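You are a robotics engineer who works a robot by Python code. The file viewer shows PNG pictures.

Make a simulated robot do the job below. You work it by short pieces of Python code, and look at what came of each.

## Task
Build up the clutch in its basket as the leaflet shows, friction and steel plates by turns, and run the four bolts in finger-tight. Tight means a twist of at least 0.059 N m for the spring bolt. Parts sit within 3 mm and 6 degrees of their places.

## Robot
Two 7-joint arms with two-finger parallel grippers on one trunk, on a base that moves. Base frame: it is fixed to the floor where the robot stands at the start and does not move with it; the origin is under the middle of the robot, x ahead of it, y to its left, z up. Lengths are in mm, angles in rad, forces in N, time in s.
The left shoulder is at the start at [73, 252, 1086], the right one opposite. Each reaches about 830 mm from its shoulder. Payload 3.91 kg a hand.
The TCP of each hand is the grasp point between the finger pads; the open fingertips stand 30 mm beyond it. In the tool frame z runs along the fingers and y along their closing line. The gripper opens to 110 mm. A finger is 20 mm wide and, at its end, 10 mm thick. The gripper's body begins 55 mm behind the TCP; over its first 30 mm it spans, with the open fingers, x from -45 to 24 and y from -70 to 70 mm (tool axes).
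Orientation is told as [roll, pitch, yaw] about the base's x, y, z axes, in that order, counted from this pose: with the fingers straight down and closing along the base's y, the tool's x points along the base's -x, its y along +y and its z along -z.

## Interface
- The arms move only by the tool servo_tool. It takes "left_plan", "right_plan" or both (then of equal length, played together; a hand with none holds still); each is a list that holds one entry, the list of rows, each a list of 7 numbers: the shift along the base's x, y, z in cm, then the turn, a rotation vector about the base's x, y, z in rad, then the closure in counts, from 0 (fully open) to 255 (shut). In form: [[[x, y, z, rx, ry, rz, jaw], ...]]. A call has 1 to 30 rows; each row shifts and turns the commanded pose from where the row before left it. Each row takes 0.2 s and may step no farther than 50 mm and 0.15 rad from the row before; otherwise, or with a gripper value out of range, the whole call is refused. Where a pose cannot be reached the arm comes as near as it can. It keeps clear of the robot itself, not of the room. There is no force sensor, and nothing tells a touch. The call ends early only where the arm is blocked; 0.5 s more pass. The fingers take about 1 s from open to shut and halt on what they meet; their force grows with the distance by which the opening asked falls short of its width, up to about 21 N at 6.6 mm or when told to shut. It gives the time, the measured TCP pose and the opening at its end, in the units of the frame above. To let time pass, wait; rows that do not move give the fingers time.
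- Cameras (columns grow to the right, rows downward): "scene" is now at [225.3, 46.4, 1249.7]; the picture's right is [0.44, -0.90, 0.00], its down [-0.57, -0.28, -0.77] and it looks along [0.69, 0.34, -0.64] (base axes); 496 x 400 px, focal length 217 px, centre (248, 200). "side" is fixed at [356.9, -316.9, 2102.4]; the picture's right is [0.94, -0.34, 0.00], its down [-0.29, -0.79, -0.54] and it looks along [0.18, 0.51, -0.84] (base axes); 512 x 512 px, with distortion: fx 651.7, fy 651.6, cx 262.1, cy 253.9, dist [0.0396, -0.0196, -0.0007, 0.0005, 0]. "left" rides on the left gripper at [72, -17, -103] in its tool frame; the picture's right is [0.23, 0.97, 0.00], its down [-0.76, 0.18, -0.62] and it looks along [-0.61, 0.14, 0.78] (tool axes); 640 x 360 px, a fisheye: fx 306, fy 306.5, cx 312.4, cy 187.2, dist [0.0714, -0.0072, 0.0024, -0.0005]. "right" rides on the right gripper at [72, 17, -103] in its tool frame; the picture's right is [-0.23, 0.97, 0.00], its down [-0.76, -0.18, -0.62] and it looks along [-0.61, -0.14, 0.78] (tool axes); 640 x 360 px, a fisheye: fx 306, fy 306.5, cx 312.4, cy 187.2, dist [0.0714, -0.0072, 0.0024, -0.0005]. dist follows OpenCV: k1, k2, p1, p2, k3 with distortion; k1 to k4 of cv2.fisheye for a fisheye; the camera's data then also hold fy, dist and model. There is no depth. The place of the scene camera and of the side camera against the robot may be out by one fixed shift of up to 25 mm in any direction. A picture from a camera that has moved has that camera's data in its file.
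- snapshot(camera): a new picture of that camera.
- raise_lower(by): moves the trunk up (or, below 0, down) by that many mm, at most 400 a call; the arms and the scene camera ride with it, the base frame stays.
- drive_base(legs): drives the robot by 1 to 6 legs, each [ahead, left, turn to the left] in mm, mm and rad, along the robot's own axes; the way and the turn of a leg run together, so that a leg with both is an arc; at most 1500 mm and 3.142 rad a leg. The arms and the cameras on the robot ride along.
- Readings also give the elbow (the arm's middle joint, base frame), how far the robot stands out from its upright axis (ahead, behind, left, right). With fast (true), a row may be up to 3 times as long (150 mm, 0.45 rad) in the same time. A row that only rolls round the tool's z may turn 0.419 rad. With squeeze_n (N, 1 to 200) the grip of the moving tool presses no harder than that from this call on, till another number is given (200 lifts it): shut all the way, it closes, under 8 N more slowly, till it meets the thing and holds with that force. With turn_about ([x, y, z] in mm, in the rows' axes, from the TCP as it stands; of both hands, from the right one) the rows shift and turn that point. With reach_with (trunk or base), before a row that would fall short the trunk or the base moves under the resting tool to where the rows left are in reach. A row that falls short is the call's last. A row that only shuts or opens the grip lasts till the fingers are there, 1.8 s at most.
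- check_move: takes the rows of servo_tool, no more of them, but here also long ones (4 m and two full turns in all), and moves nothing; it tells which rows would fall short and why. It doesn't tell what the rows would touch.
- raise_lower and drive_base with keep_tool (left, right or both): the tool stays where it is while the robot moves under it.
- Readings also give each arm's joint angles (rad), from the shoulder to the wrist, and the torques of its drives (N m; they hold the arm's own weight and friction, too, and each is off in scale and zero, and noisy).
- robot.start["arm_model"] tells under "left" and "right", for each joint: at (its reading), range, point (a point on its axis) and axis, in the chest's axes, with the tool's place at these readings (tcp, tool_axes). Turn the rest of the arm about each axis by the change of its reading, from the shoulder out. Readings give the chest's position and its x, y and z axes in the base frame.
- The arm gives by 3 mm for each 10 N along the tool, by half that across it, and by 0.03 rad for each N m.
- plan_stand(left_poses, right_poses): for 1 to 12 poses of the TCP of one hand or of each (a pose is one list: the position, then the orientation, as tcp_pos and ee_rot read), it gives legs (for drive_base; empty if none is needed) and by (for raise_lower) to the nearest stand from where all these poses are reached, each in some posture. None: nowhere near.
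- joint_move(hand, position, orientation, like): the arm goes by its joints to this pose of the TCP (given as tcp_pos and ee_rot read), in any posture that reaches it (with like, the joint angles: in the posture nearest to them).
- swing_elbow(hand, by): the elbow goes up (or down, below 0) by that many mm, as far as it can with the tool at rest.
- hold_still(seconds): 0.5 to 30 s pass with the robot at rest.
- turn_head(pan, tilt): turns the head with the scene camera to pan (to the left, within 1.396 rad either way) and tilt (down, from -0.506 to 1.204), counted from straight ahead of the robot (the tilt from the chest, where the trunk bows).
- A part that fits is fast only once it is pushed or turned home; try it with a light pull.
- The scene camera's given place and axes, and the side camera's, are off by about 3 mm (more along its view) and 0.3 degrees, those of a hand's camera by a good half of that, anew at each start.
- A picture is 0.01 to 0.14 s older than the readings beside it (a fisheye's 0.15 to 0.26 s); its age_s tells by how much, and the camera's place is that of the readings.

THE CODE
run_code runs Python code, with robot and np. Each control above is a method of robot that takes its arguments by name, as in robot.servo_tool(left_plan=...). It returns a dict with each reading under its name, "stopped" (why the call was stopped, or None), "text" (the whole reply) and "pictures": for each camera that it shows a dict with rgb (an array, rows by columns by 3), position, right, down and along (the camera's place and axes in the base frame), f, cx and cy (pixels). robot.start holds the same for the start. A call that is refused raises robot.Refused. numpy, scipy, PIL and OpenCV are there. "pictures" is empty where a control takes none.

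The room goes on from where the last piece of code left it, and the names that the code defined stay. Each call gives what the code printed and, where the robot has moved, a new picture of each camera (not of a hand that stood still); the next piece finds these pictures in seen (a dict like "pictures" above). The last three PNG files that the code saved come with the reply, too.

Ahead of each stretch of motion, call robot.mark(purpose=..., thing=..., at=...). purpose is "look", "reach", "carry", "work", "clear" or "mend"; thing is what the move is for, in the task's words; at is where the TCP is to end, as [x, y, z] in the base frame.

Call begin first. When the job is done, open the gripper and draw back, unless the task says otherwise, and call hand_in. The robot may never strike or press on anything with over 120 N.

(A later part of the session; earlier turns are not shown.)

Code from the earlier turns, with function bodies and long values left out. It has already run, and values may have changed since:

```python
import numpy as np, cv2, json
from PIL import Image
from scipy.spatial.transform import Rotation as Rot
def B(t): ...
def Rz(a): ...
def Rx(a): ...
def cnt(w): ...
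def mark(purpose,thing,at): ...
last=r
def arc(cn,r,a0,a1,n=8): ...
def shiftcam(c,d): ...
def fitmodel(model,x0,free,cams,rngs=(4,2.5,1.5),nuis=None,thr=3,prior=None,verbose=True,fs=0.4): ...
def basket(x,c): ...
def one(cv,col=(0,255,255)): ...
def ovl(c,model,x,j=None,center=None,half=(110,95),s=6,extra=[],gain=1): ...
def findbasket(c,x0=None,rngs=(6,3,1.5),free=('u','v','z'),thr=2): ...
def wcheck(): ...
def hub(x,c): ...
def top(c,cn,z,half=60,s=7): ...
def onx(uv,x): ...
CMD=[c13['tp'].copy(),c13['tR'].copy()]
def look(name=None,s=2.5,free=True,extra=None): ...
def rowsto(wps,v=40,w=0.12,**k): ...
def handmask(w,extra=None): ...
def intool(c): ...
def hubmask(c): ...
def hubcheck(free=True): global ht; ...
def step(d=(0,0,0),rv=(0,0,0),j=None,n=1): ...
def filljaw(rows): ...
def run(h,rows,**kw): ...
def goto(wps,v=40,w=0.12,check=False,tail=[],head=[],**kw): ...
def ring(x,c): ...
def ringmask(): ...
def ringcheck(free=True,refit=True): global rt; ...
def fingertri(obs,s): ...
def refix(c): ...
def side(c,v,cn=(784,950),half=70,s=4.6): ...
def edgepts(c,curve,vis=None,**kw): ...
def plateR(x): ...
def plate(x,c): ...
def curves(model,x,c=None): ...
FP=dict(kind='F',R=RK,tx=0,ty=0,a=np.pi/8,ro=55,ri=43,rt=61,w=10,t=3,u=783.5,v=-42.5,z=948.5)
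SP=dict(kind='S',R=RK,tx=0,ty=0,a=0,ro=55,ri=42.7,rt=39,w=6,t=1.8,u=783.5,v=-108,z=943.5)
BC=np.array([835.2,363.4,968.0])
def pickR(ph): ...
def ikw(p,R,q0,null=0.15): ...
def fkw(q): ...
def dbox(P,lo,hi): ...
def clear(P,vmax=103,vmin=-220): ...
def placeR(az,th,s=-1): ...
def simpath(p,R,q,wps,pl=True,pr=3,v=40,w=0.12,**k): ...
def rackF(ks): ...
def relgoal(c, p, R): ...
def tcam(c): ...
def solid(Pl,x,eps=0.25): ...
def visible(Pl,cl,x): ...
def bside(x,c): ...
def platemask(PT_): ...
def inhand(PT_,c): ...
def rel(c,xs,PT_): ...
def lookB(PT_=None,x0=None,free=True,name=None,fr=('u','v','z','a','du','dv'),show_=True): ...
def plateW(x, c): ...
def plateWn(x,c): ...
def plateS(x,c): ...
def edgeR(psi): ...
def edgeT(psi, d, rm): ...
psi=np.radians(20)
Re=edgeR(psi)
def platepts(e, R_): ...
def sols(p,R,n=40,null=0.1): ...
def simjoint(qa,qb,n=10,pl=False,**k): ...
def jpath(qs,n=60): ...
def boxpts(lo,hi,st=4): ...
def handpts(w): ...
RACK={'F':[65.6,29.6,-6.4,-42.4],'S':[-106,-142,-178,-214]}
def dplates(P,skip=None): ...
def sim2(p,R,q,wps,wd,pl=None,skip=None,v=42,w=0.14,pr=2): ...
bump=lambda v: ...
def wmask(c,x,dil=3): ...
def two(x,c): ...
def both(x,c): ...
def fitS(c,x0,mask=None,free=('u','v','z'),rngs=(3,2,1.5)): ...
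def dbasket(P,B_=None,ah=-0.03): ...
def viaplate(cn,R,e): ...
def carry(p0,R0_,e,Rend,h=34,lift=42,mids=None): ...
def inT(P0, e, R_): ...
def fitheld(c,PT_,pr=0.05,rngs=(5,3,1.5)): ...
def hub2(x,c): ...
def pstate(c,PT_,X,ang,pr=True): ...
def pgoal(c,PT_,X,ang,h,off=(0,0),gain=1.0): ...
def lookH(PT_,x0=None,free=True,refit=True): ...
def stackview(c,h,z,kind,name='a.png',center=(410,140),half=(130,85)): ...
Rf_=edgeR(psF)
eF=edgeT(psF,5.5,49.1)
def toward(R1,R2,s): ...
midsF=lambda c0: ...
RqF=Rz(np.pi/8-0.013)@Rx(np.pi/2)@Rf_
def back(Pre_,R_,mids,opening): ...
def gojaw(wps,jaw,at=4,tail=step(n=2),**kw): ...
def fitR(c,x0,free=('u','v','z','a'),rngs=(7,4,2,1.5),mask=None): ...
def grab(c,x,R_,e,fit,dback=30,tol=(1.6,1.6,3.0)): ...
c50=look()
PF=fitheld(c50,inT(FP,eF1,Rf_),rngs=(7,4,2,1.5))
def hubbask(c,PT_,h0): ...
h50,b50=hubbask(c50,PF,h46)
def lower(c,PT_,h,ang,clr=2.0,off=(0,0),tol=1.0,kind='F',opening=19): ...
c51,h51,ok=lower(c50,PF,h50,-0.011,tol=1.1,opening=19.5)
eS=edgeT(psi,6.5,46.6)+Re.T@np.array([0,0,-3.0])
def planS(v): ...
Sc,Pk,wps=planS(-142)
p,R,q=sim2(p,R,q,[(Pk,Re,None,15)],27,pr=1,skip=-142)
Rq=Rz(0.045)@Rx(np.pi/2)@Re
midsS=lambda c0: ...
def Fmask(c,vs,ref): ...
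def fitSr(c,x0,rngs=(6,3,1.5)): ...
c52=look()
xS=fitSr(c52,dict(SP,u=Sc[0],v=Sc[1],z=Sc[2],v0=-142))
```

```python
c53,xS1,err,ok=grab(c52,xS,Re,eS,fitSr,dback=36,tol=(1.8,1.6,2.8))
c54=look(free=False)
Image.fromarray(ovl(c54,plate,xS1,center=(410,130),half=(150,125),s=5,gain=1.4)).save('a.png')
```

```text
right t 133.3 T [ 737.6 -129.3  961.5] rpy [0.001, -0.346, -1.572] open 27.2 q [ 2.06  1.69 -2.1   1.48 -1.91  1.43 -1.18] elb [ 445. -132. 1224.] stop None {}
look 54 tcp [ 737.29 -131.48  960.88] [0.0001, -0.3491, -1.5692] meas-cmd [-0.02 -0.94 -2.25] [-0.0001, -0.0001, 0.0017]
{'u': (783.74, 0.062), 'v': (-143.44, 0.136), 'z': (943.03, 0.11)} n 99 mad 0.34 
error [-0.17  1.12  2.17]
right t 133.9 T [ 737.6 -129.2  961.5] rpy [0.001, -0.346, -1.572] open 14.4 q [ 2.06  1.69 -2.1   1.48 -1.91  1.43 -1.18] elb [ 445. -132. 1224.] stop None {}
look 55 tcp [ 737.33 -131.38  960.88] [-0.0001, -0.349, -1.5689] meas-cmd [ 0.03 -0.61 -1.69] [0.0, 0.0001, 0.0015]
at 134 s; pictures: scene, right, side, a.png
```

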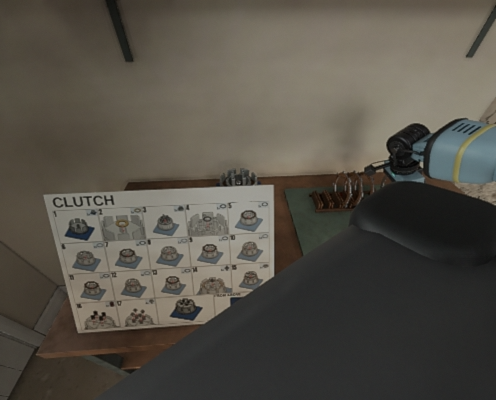

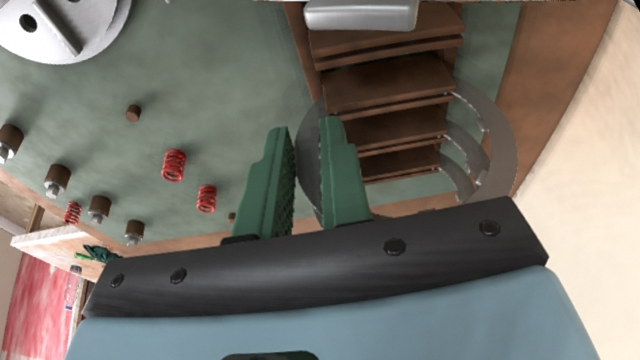

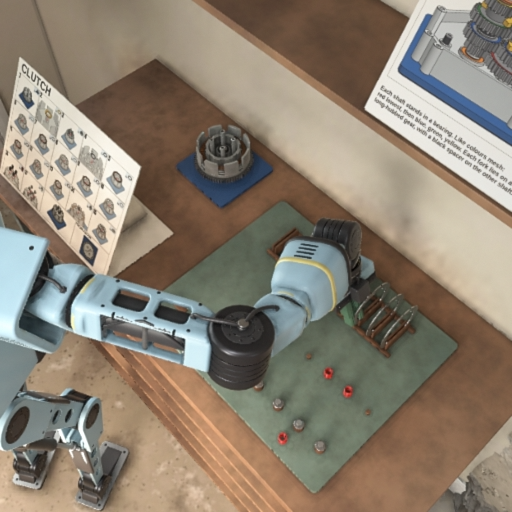

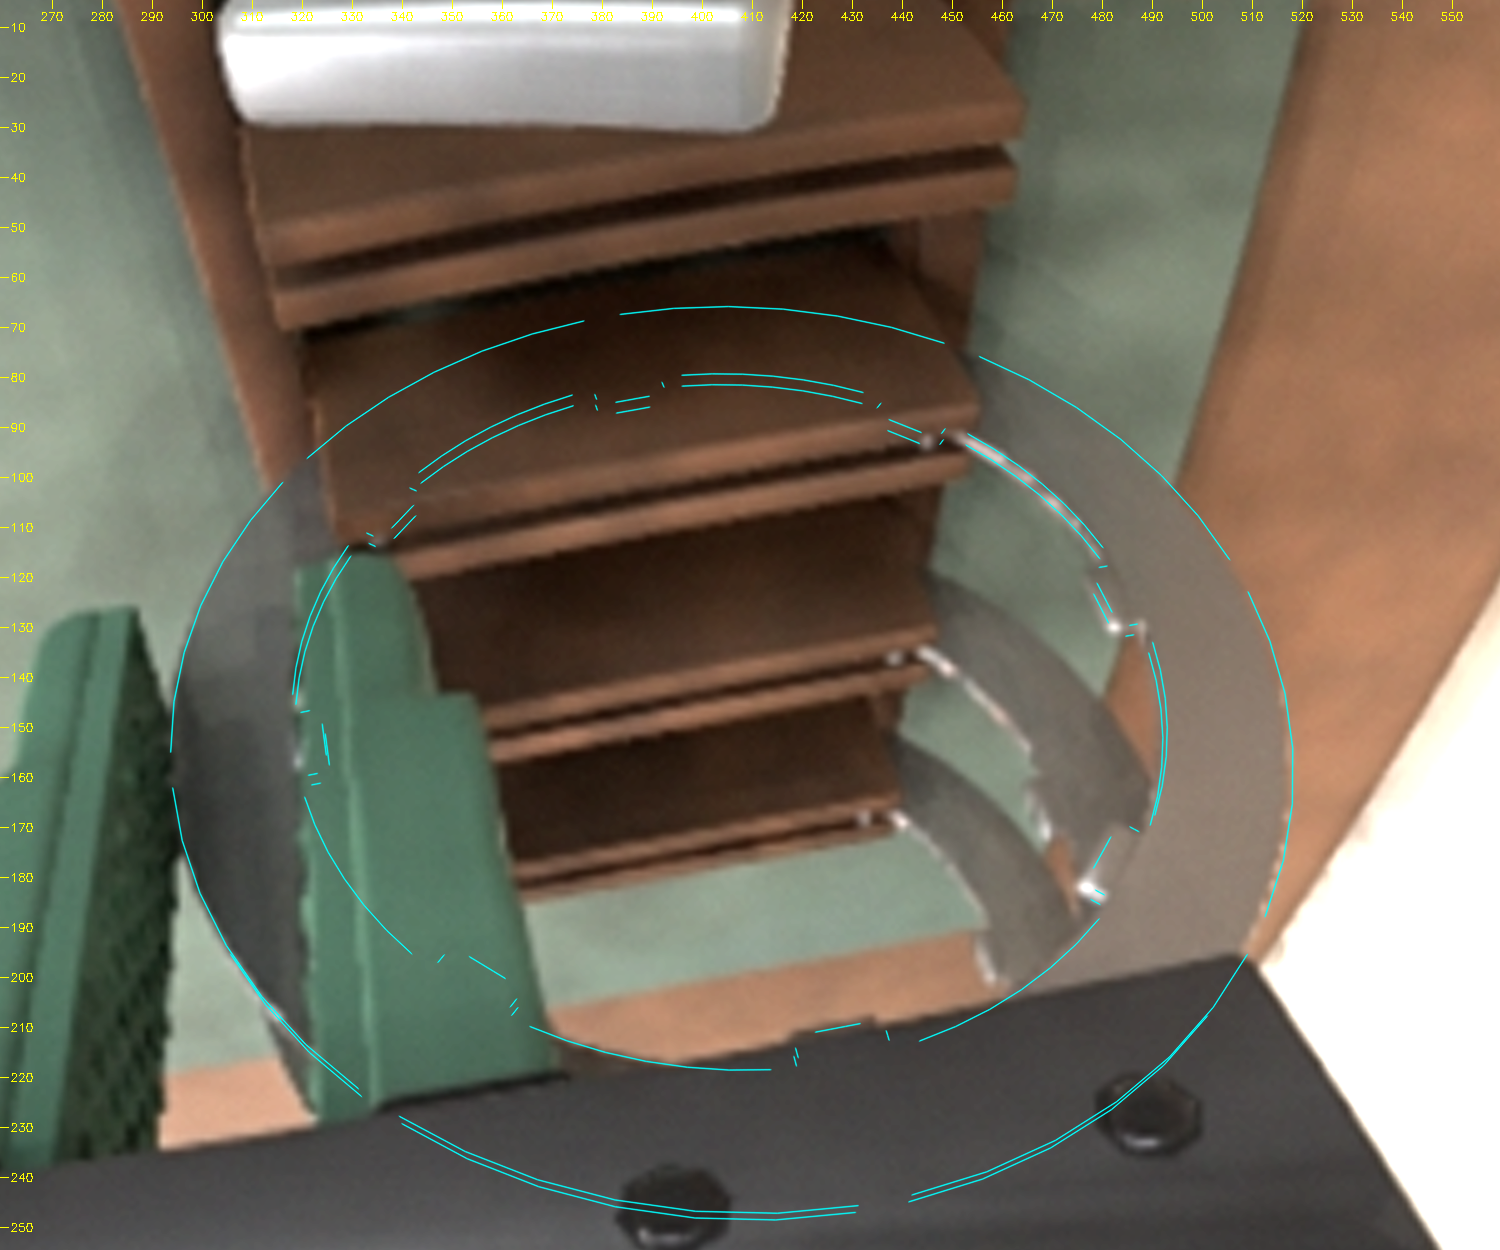

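```python
def bring(kind,R_,e,err,Rend,mids,v0,h0,h=30):
    e1=e+R_.T@np.array(err)+[0,-0.8,0]
    mark('carry','friction plate' if kind=='F' else 'steel plate',viaplate(BC+[0,0,9],Rend,e1))
    goto(carry(CMD[0],R_,e1,Rend,h=h,mids=mids),v=42,w=0.13,tail=step(n=2)); RACK[kind].remove(v0)
    c=look(); P_=fitheld(c,inT(FP if kind=='F' else SP,e1,R_),rngs=(7,4,2,1.5)); print(e1.round(2))
    h_,b_=hubbask(c,P_,h0); pstate(c,P_,h_,b_['a'] if kind=='F' else h_['ah']); return c,P_,h_
c55,PS,h55=bring('S',Re,eS,err,Rq,midsS,-142,h51)
```

```text
right t 138.4 T [ 787.9  343.7 1011.5] rpy [-0.015, 1.221, -1.543] open 14.4 q [ 1.74  1.11 -2.02  1.36  0.07  0.79 -1.91] elb [ 576.   -1. 1217.] stop None {}
look 56 tcp [ 789.88  342.9  1012.15] [-0.0099, 1.219, -1.5382] meas-cmd [-0.55 -0.6   2.11] [-0.0029, 0.0033, -0.0031]
{'u': (-5.49, 0.183), 'v': (45.78, 0.123), 'z': (21.7, 0.209), 'tx': (-0.001, 0.004), 'ty': (0.0, 0.004), 'a': (0.0, 0.003)} n 142 mad 0.29 
[-5.21 45.63 20.9 ]
{'u': (835.86, 0.081), 'v': (362.72, 0.206), 'z': (970.15, 0.278), 'ah': (0.059, 0.002)} n 147 mad 0.23 
{'u': (835.98, 0.054), 'v': (362.75, 0.139), 'z': (969.95, 0.163), 'a': (-0.005, 0.002)} n 226 mad 0.31 
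plate-axis [-1.05  0.56 29.22] yaw err -0.0171 tilt fix [ 0. -0.] finger corner over rim 22.3
at 138 s; pictures: scene, right, side, a.png
```

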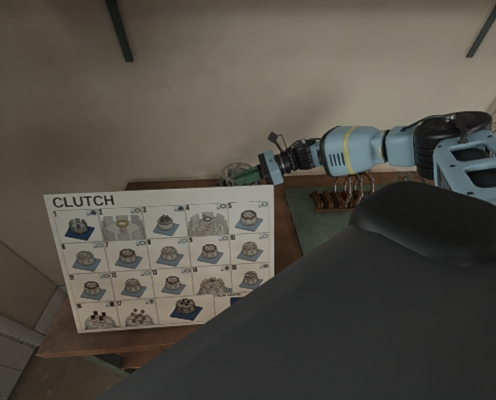

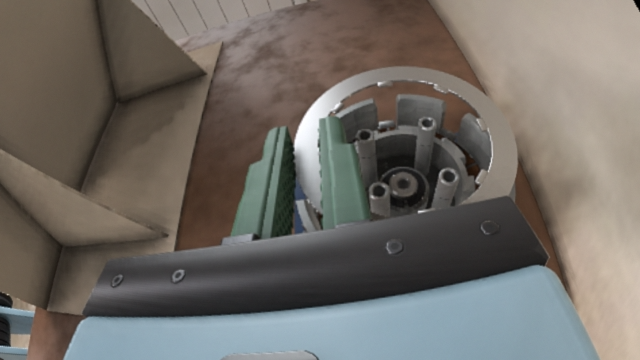

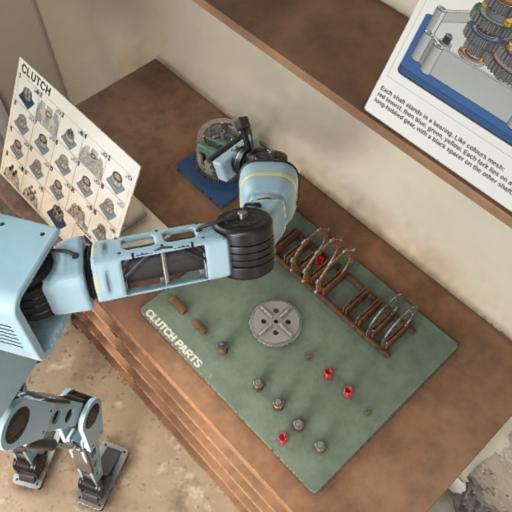

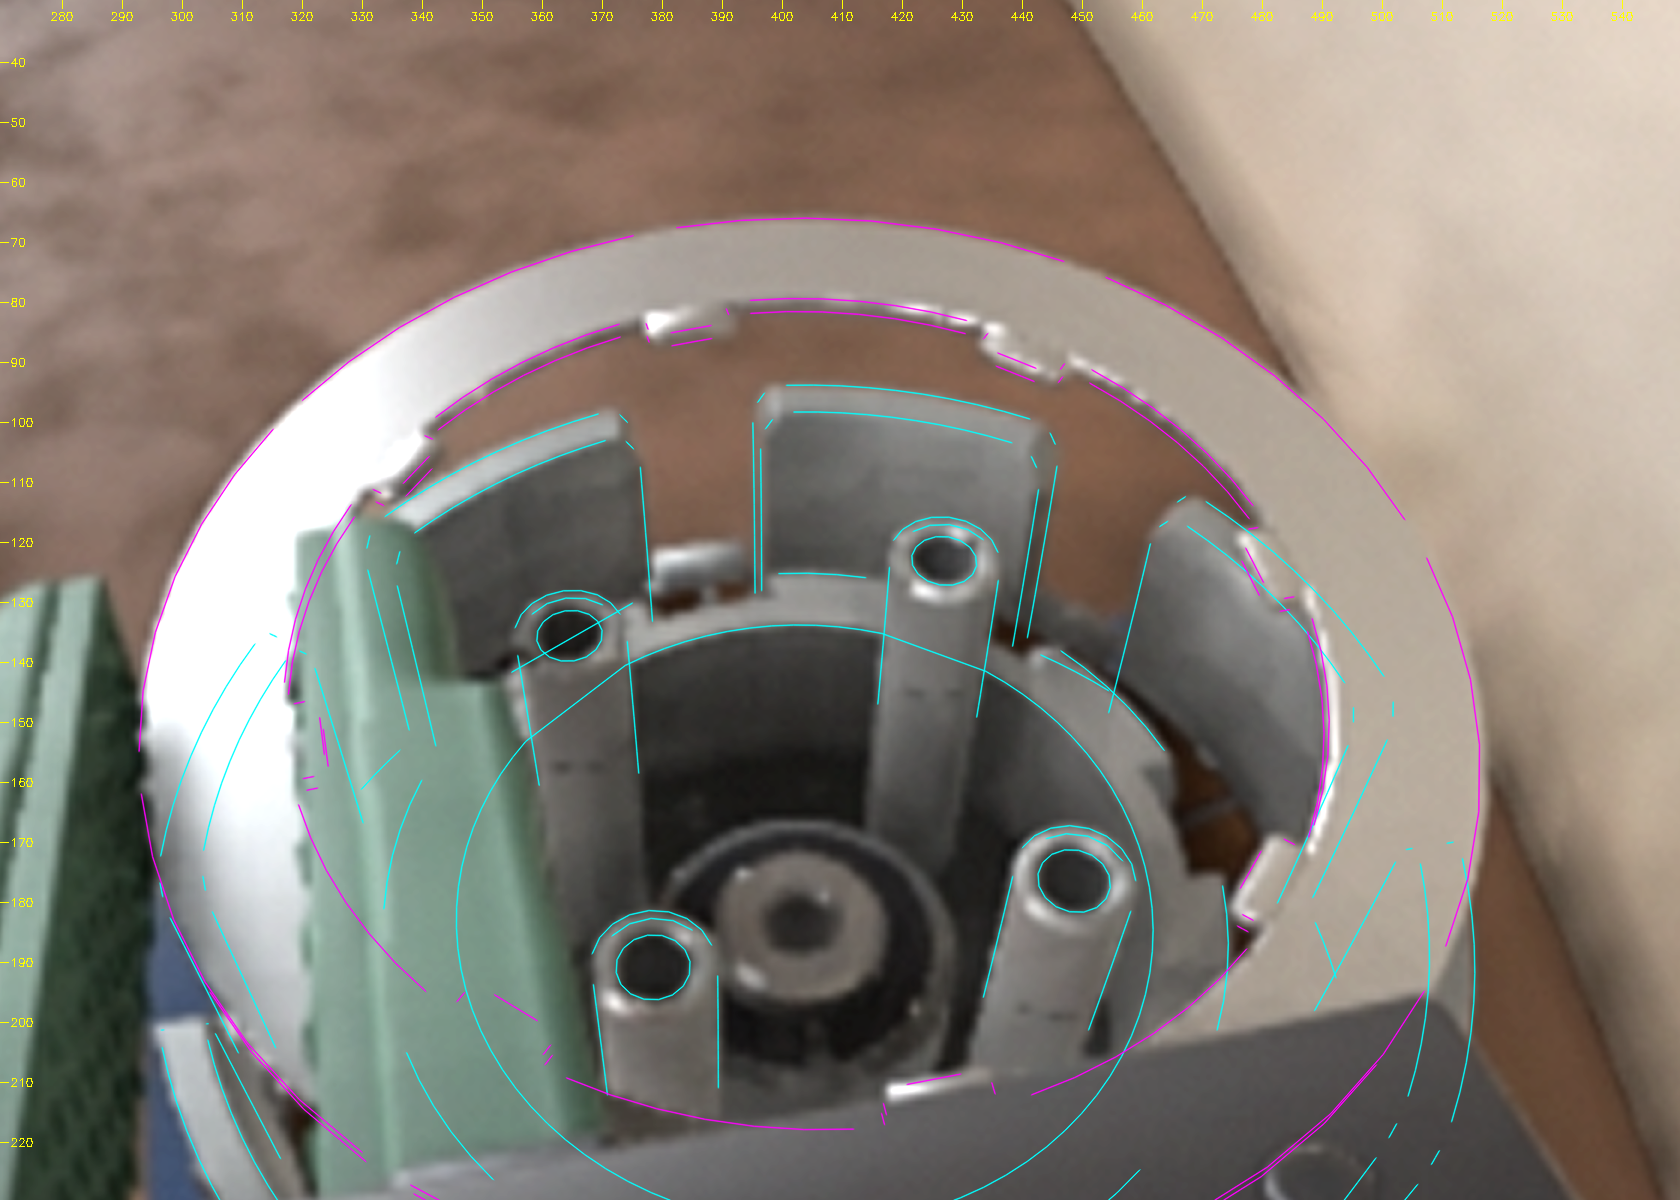

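```python
def lower(c,PT_,h,ang,clr=2.0,off=(0,0),tol=1.0,kind='F',opening=19):
    d,dR,f=pstate(c,PT_,h,ang,False); hh=d[2]-f+clr
    g=pgoal(c,PT_,h,ang,hh,off=off)
    goto([(g[0]+[0,0,0.75*(d[2]-hh)],g[1],None,6),(g[0],g[1],None,8)],tail=step(n=2))
    for it in range(3):
        c1=look(); P1=fitheld(c1,PT_,rngs=(2,1.5)); h1,b1=hubbask(c1,P1,h); a1=b1['a'] if kind=='F' else h1['ah']
        d1,dR1,f1=pstate(c1,P1,h1,a1); d0,_,_=pstate(c1,PT_,h1,a1); e=(d0+d1)[:2]/2-off
        ok=np.linalg.norm(e)<tol and np.linalg.norm(Rot.from_matrix(dR1).as_rotvec())<0.03 and f1<5
        if ok or it==2 or np.linalg.norm(e)>3.5: break
        run('right',step([-0.8*e[0],-0.8*e[1],min(0,clr-f1)*0.7])+step(n=2))
    if ok:
        mark('clear','friction plate' if kind=='F' else 'steel plate',CMD[0]); run('right',step(j=cnt(opening)))
        c2=look(free=False); h2,b2=hubbask(c2,None,h1); return c2,h2,True
    print('NOT released'); return c1,h1,False
c56,h56,ok=lower(c55,PS,h55,h55['ah']-0.012,clr=2.5,off=(-0.45,0),tol=0.65,kind='S',opening=18)
if ok: m,P_=stackview(c56,h56,-24.2,'S',center=(410,130),half=(140,100))
```

```text
right t 139.7 T [789.1 342.4 990.1] rpy [0.009, 1.228, -1.515] open 14.4 q [ 1.66  1.09 -1.99  1.31  0.09  0.81 -1.97] elb [ 578.    8. 1205.] stop None {}
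look 57 tcp [790.07 342.41 990.73] [0.0169, 1.2261, -1.5054] meas-cmd [-0.88 -0.13  0.2 ] [0.0026, -0.0022, 0.0001]
{'u': (-5.05, 0.167), 'v': (45.93, 0.108), 'z': (21.51, 0.182), 'tx': (-0.002, 0.003), 'ty': (-0.008, 0.004), 'a': (0.005, 0.003)} n 153 mad 0.52 
{'u': (835.08, 0.073), 'v': (363.31, 0.182), 'z': (969.64, 0.208), 'ah': (0.062, 0.002)} n 153 mad 0.22 
{'u': (835.28, 0.056), 'v': (363.78, 0.132), 'z': (969.64, 0.17), 'a': (-0.008, 0.002)} n 145 mad 0.23 
plate-axis [ 0.   -0.11  9.33] yaw err -0.0073 tilt fix [0. 0.] finger corner over rim 1.4
plate-axis [-0.14 -0.08  8.85] yaw err -0.0120 tilt fix [-0.  0.] finger corner over rim 1.4
right t 140.6 T [789.2 342.4 990.2] rpy [0.009, 1.228, -1.515] open 18.1 q [ 1.66  1.09 -1.99  1.31  0.09  0.81 -1.97] elb [ 578.    8. 1205.] stop None {}
look 58 tcp [790.05 342.31 990.83] [0.0171, 1.226, -1.5054] meas-cmd [-0.67 -0.19  0.25] [0.002, -0.0018, -0.0002]
{'u': (835.05, 0.085), 'v': (363.17, 0.187), 'z': (969.62, 0.215), 'ah': (0.068, 0.003)} n 155 mad 0.27 
{'u': (835.17, 0.042), 'v': (363.65, 0.087), 'z': (969.34, 0.088), 'a': (-0.008, 0.001)} n 334 mad 0.25
at 141 s; pictures: scene, right, side, a.png
```

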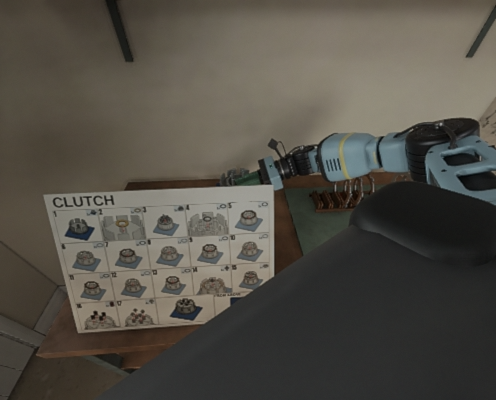

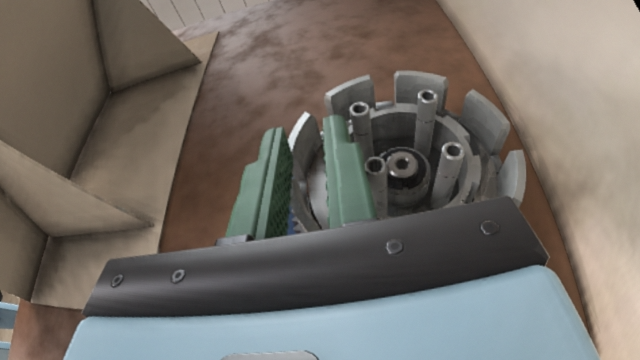

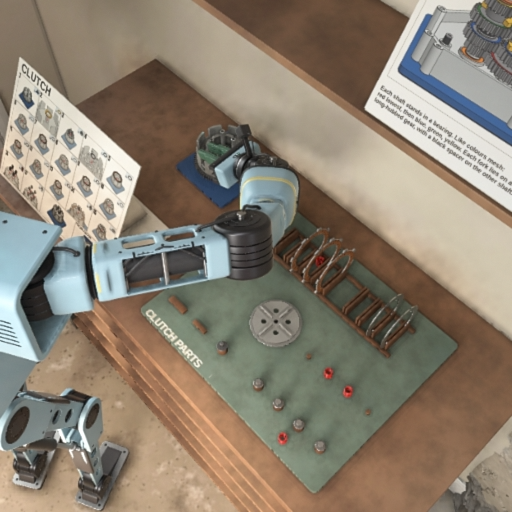

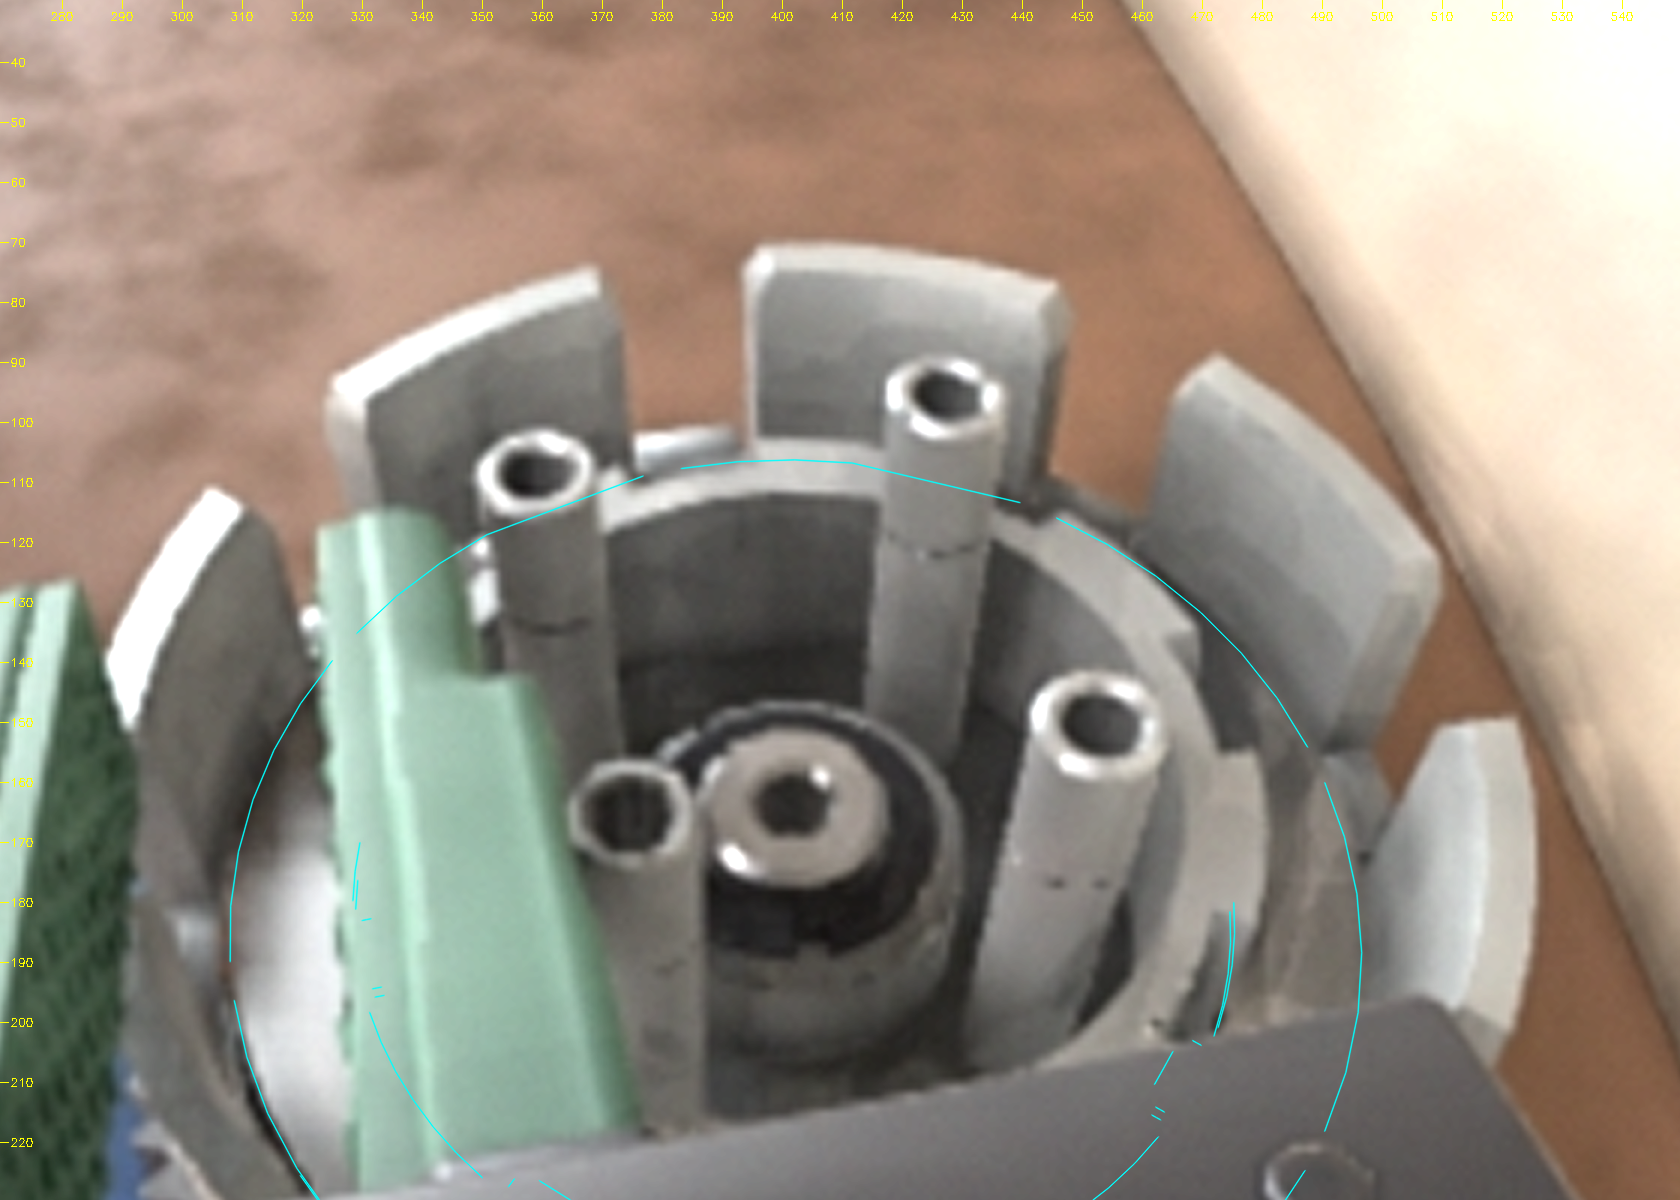

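```python
def fetchF(v):
    Fc=np.array([783.3,v-1.5,948.5]); Pk_=Fc-Rf_@eF; Pre_=Pk_-45*Rf_[:,2]+[0,3,0]
    wps=back(Pre_,Rf_,[((772,270,1035),0.25),((752,0.5*(270+Pre_[1]),1037),0.6),(Pre_-25*Rf_[:,2]+[0,8,0],0.93)],24)
    sim2(CMD[0],CMD[1],last['right_joint angles'],wps,24,pr=0)
    mark('reach','friction plate',Pk_); gojaw(wps,cnt(24))
    c=look(); x=fitR(c,dict(FP,u=Fc[0],v=Fc[1],z=Fc[2]))
    Image.fromarray(ovl(c,plate,x,center=(400,110),half=(140,110),s=6,gain=1.3)).save('b.png')
    if x['_mad']>0.55 or x['_n']<90 or np.abs(np.array([x[k] for k in'uvz'])-Fc).max()>5: print('check!'); return None
    xx=dict(x); xx['z']+=1.0; xx['v']+=0.3
    c1,x1,err,ok=grab(c,xx,Rf_,eF,lambda c,x:fitR(c,x,rngs=(6,3,1.5)))
    c2=look(free=False); Image.fromarray(ovl(c2,plate,x1,center=(410,130),half=(150,125),s=5,gain=1.3)).save('a.png')
    return err
err=fetchF(29.6)
```

```text
min {'rack': 20, 'walls': 50, 'bask': 0, 'leaf': 97, 'table': 81, 'wall': 80} rows 16
right t 144.5 T [ 731.8   75.9 1002.8] rpy [0.002, -0.61, -1.568] open 24.3 q [ 2.11  1.25 -2.22  1.76 -1.85  1.74 -0.55] elb [ 551.  -41. 1264.] stop None {}
look 59 tcp [ 732.62   76.93 1002.93] [0.0014, -0.6099, -1.5679] meas-cmd [-1.58  0.12  0.73] [0.001, -0.0011, 0.0037]
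{'u': (782.53, 0.089), 'v': (28.74, 0.225), 'z': (949.59, 0.106), 'a': (0.401, 0.002)} n 146 mad 0.46 
right t 146.0 T [734.4  50.3 966.2] rpy [0.001, -0.607, -1.569] open 24.3 q [ 2.    1.29 -2.2   1.72 -1.92  1.65 -0.57] elb [ 544.  -51. 1248.] stop None {}
look 60 tcp [735.65  48.55 966.01] [-0.0004, -0.6095, -1.5672] meas-cmd [ 1.03 -0.31 -0.88] [0.0014, 0.0003, 0.0034]
{'u': (784.88, 0.076), 'v': (27.53, 0.186), 'z': (948.48, 0.09), 'a': (0.391, 0.001)} n 97 mad 0.37 
error [ 0.07 -1.31 -0.64]
right t 146.8 T [734.6  50.1 966. ] rpy [0.003, -0.608, -1.576] open 10.9 q [ 2.    1.29 -2.2   1.72 -1.92  1.65 -0.57] elb [ 544.  -51. 1250.] stop None {}
look 61 tcp [735.11  48.13 964.67] [-0.0016, -0.6082, -1.5766] meas-cmd [ 0.23 -0.64 -2.  ] [0.0024, 0.0012, -0.0074]
at 147 s; pictures: scene, right, side, b.png, a.png
```

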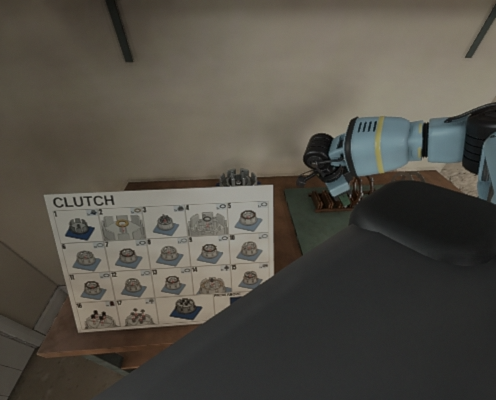

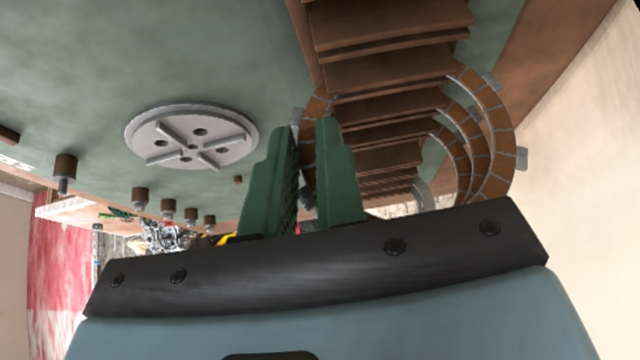

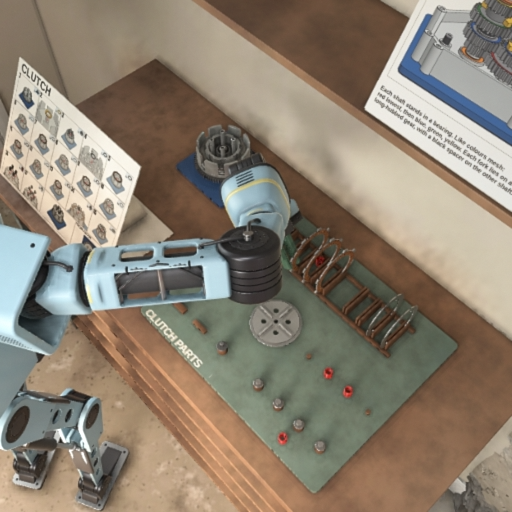

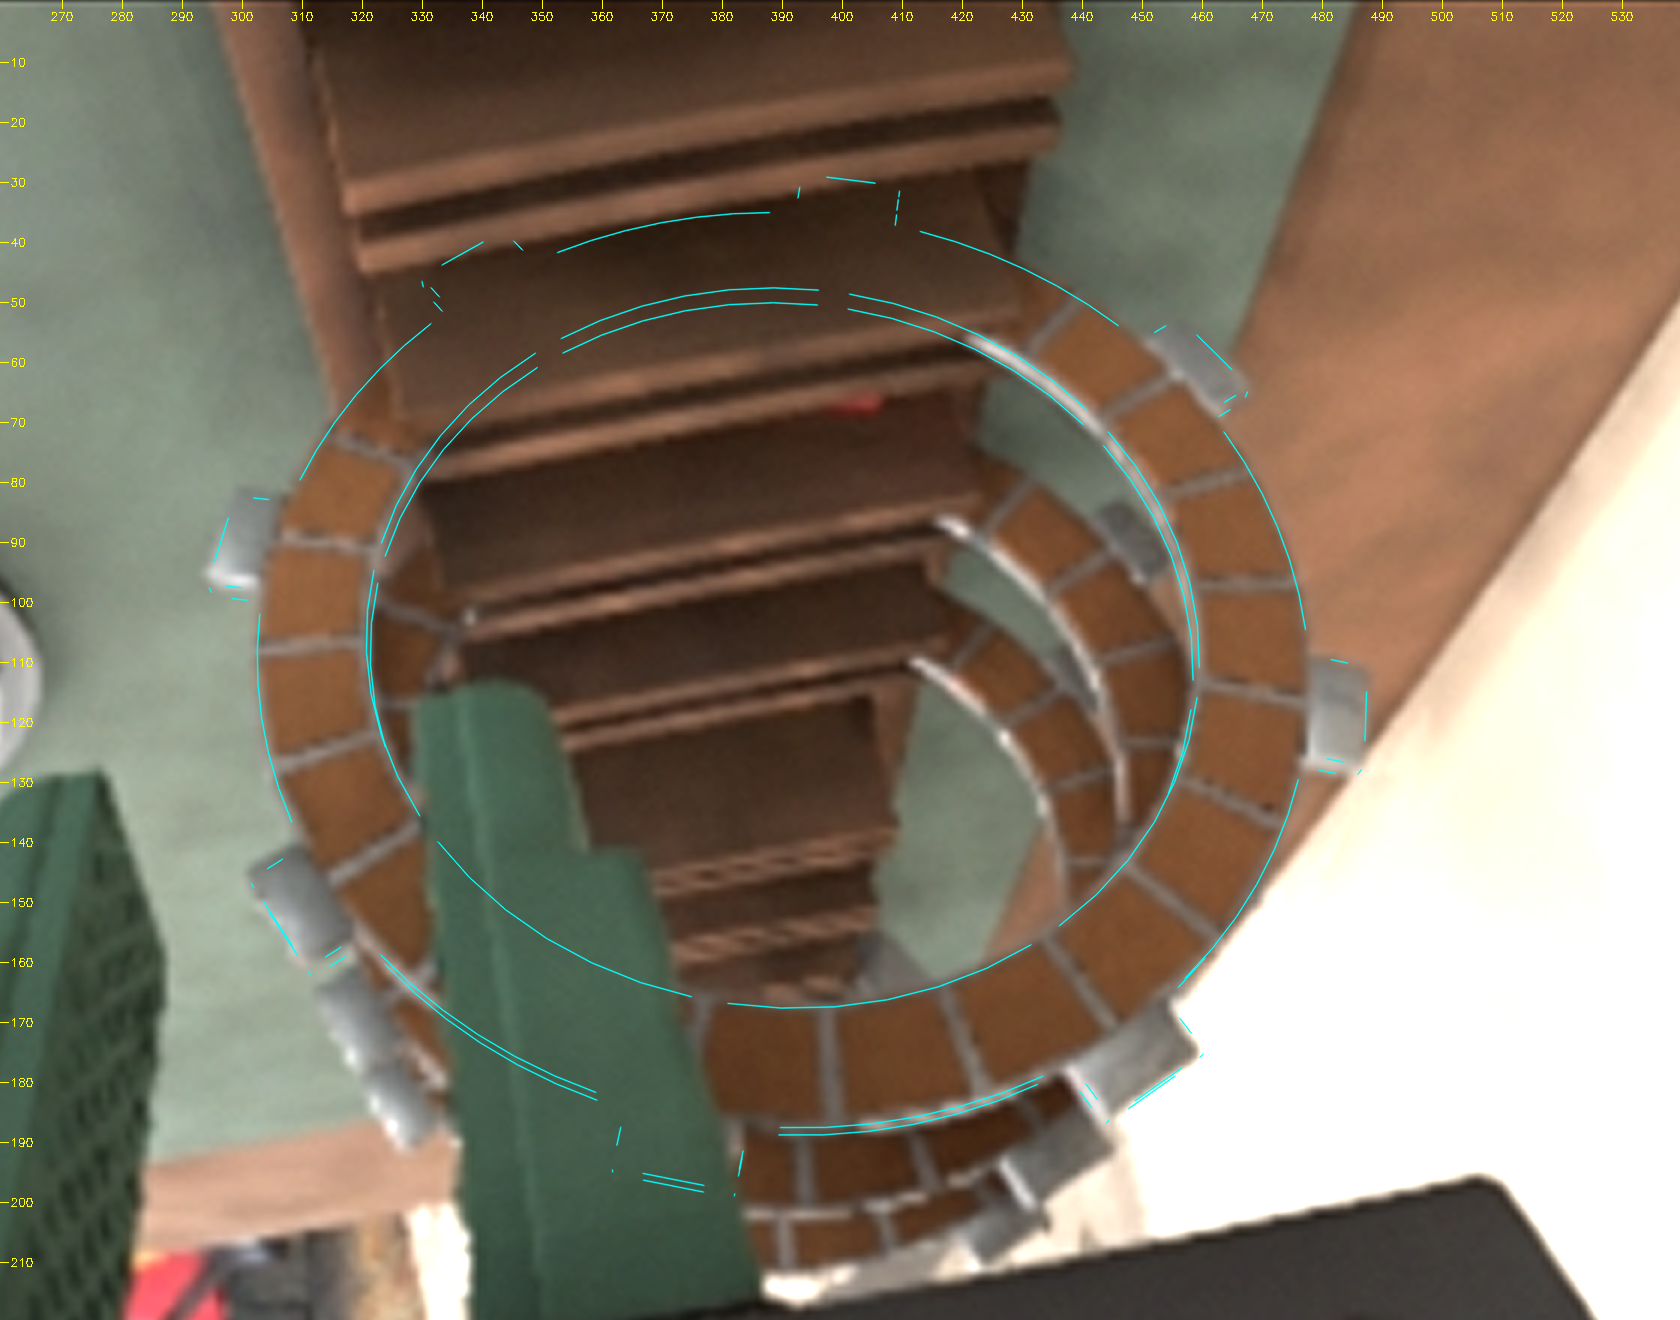

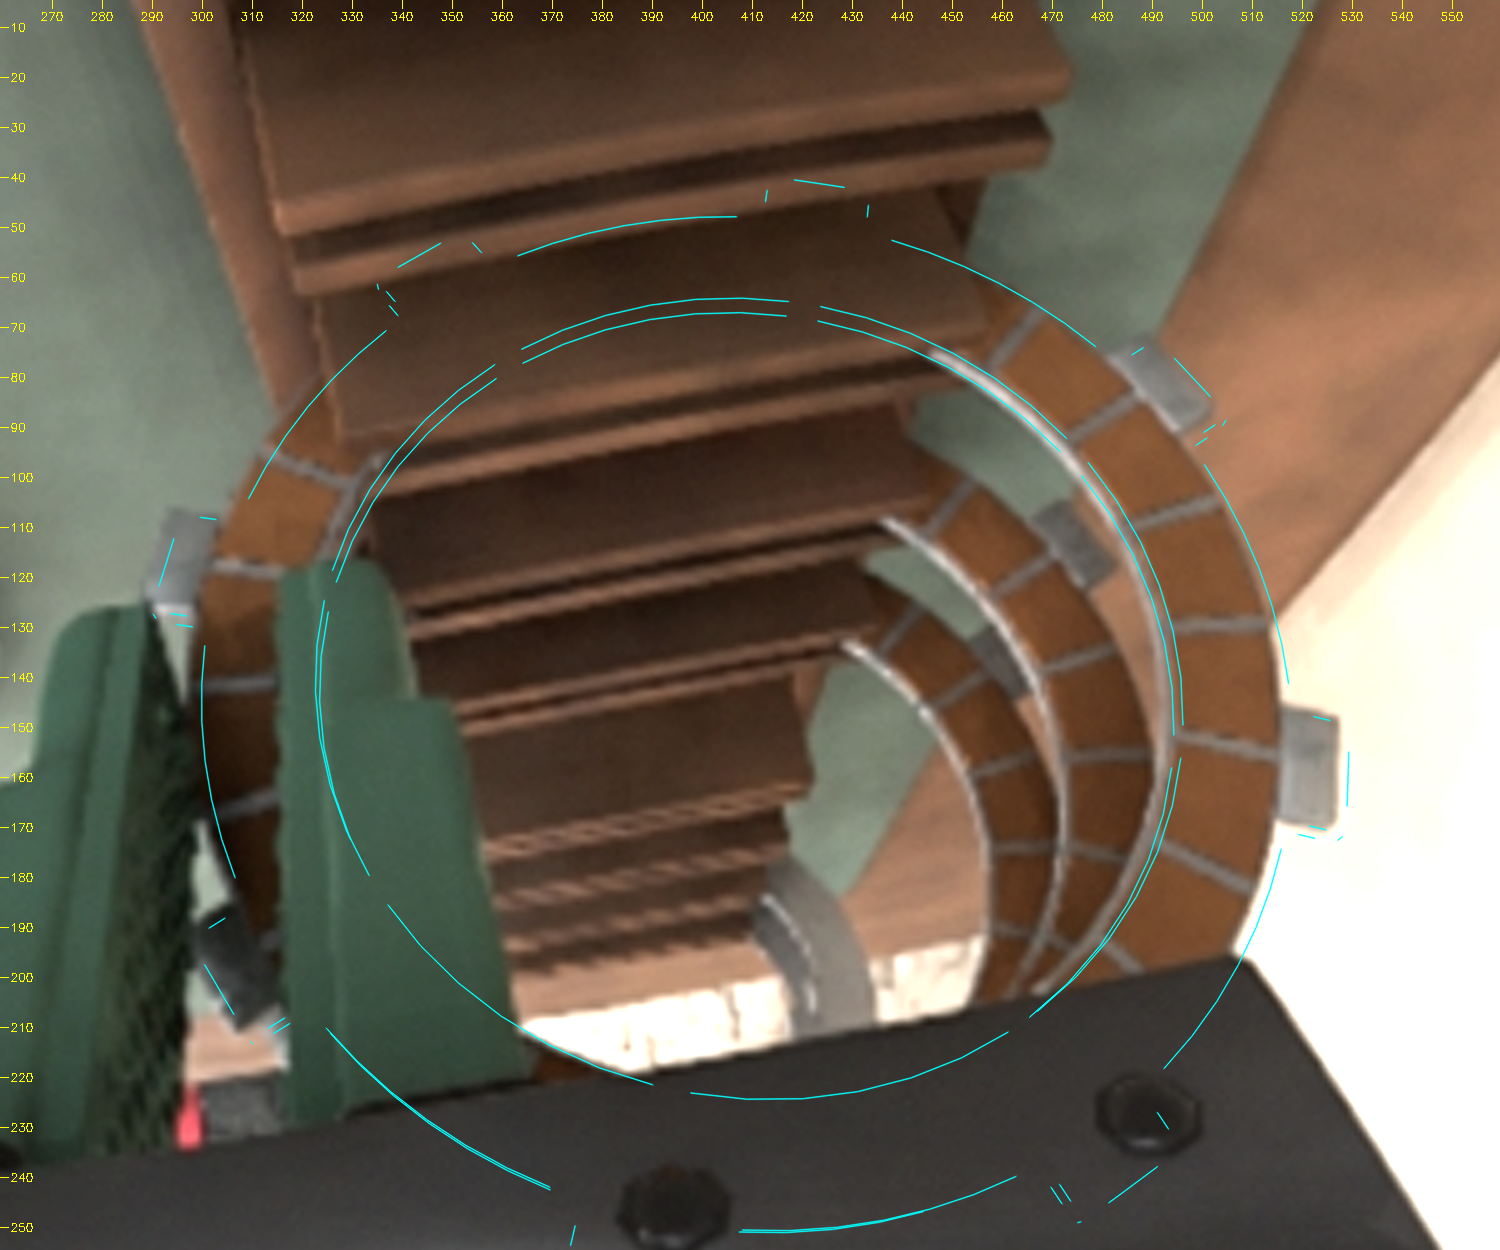

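```python
def putF(err,v0,h0,zexp):
    c,P_,h=bring('F',Rf_,eF,err,RqF,midsF,v0,h0,h=29)
    d,dR,f=pstate(c,P_,h,-0.011,False)
    if P_['_mad']>0.5 or h['_mad']>0.35 or np.linalg.norm(Rot.from_matrix(dR).as_rotvec())>0.08: print('check!'); return c,h,P_
    c,h,ok=lower(c,P_,h,-0.011,tol=1.2,opening=19.5)
    if ok: stackview(c,h,zexp,'F',center=(410,130),half=(140,100))
    return c,h,P_
c57,h57,PF=putF(err,29.6,h56,-22.0)
```

```text
right t 150.8 T [ 794.4  329.1 1018. ] rpy [-0.008, 0.961, -1.196] open 10.9 q [ 1.7   0.99 -1.83  1.08 -0.44  1.21 -1.7 ] elb [ 595.   41. 1218.] stop None {}
look 62 tcp [ 795.06  328.59 1016.64] [-0.0011, 0.9595, -1.1916] meas-cmd [-1.69 -0.64 -1.57] [-0.0006, 0.0004, 0.0004]
{'u': (-5.91, 0.118), 'v': (48.55, 0.149), 'z': (24.47, 0.176), 'tx': (-0.001, 0.005), 'ty': (-0.007, 0.004), 'a': (0.394, 0.003)} n 147 mad 0.24 
[-7.34 48.37 26.48]
{'u': (835.01, 0.049), 'v': (363.12, 0.12), 'z': (969.3, 0.23), 'ah': (0.068, 0.002)} n 176 mad 0.21 
{'u': (835.16, 0.047), 'v': (363.62, 0.135), 'z': (968.28, 0.235), 'a': (-0.008, 0.001)} n 250 mad 0.37 
plate-axis [-1.05 -1.06 28.42] yaw err -0.0029 tilt fix [0.01 0.  ] finger corner over rim 21.9
right t 152.0 T [796.1 330.8 997.4] rpy [-0.001, 0.966, -1.193] open 10.9 q [ 1.65  0.96 -1.81  1.03 -0.42  1.21 -1.75] elb [ 598.   50. 1206.] stop None {}
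look 63 tcp [796.79 330.92 998.1 ] [0.0009, 0.9659, -1.1896] meas-cmd [-0.61  0.92  0.44] [-0.0021, 0.0005, 0.0008]
{'u': (-6.1, 0.138), 'v': (48.52, 0.158), 'z': (25.03, 0.193), 'tx': (0.006, 0.006), 'ty': (-0.005, 0.004), 'a': (0.39, 0.003)} n 139 mad 0.31 
{'u': (834.94, 0.046), 'v': (363.97, 0.097), 'z': (969.52, 0.18), 'ah': (0.069, 0.002)} n 173 mad 0.18 
{'u': (835.08, 0.043), 'v': (364.23, 0.118), 'z': (969.92, 0.22), 'a': (-0.009, 0.002)} n 185 mad 0.31 
plate-axis [0.55 0.87 9.35] yaw err -0.0052 tilt fix [-0.    0.01] finger corner over rim 3.3
plate-axis [0.71 0.55 9.83] yaw err -0.0011 tilt fix [ 0. -0.] finger corner over rim 3.3
right t 152.8 T [796.3 331.  997.3] rpy [-0.001, 0.966, -1.193] open 18.9 q [ 1.65  0.96 -1.81  1.03 -0.42  1.21 -1.75] elb [ 598.   50. 1206.] stop None {}
look 64 tcp [797.06 331.1  998.01] [0.0005, 0.9659, -1.1899] meas-cmd [-0.19  0.88  0.24] [-0.0017, 0.0006, 0.0007]
{'u': (835.13, 0.056), 'v': (363.87, 0.134), 'z': (969.61, 0.224), 'ah': (0.071, 0.003)} n 150 mad 0.19 
{'u': (835.1, 0.037), 'v': (363.88, 0.061), 'z': (969.23, 0.093), 'a': (-0.01, 0.001)} n 399 mad 0.33
at 153 s; pictures: scene, right, side, a.png
```

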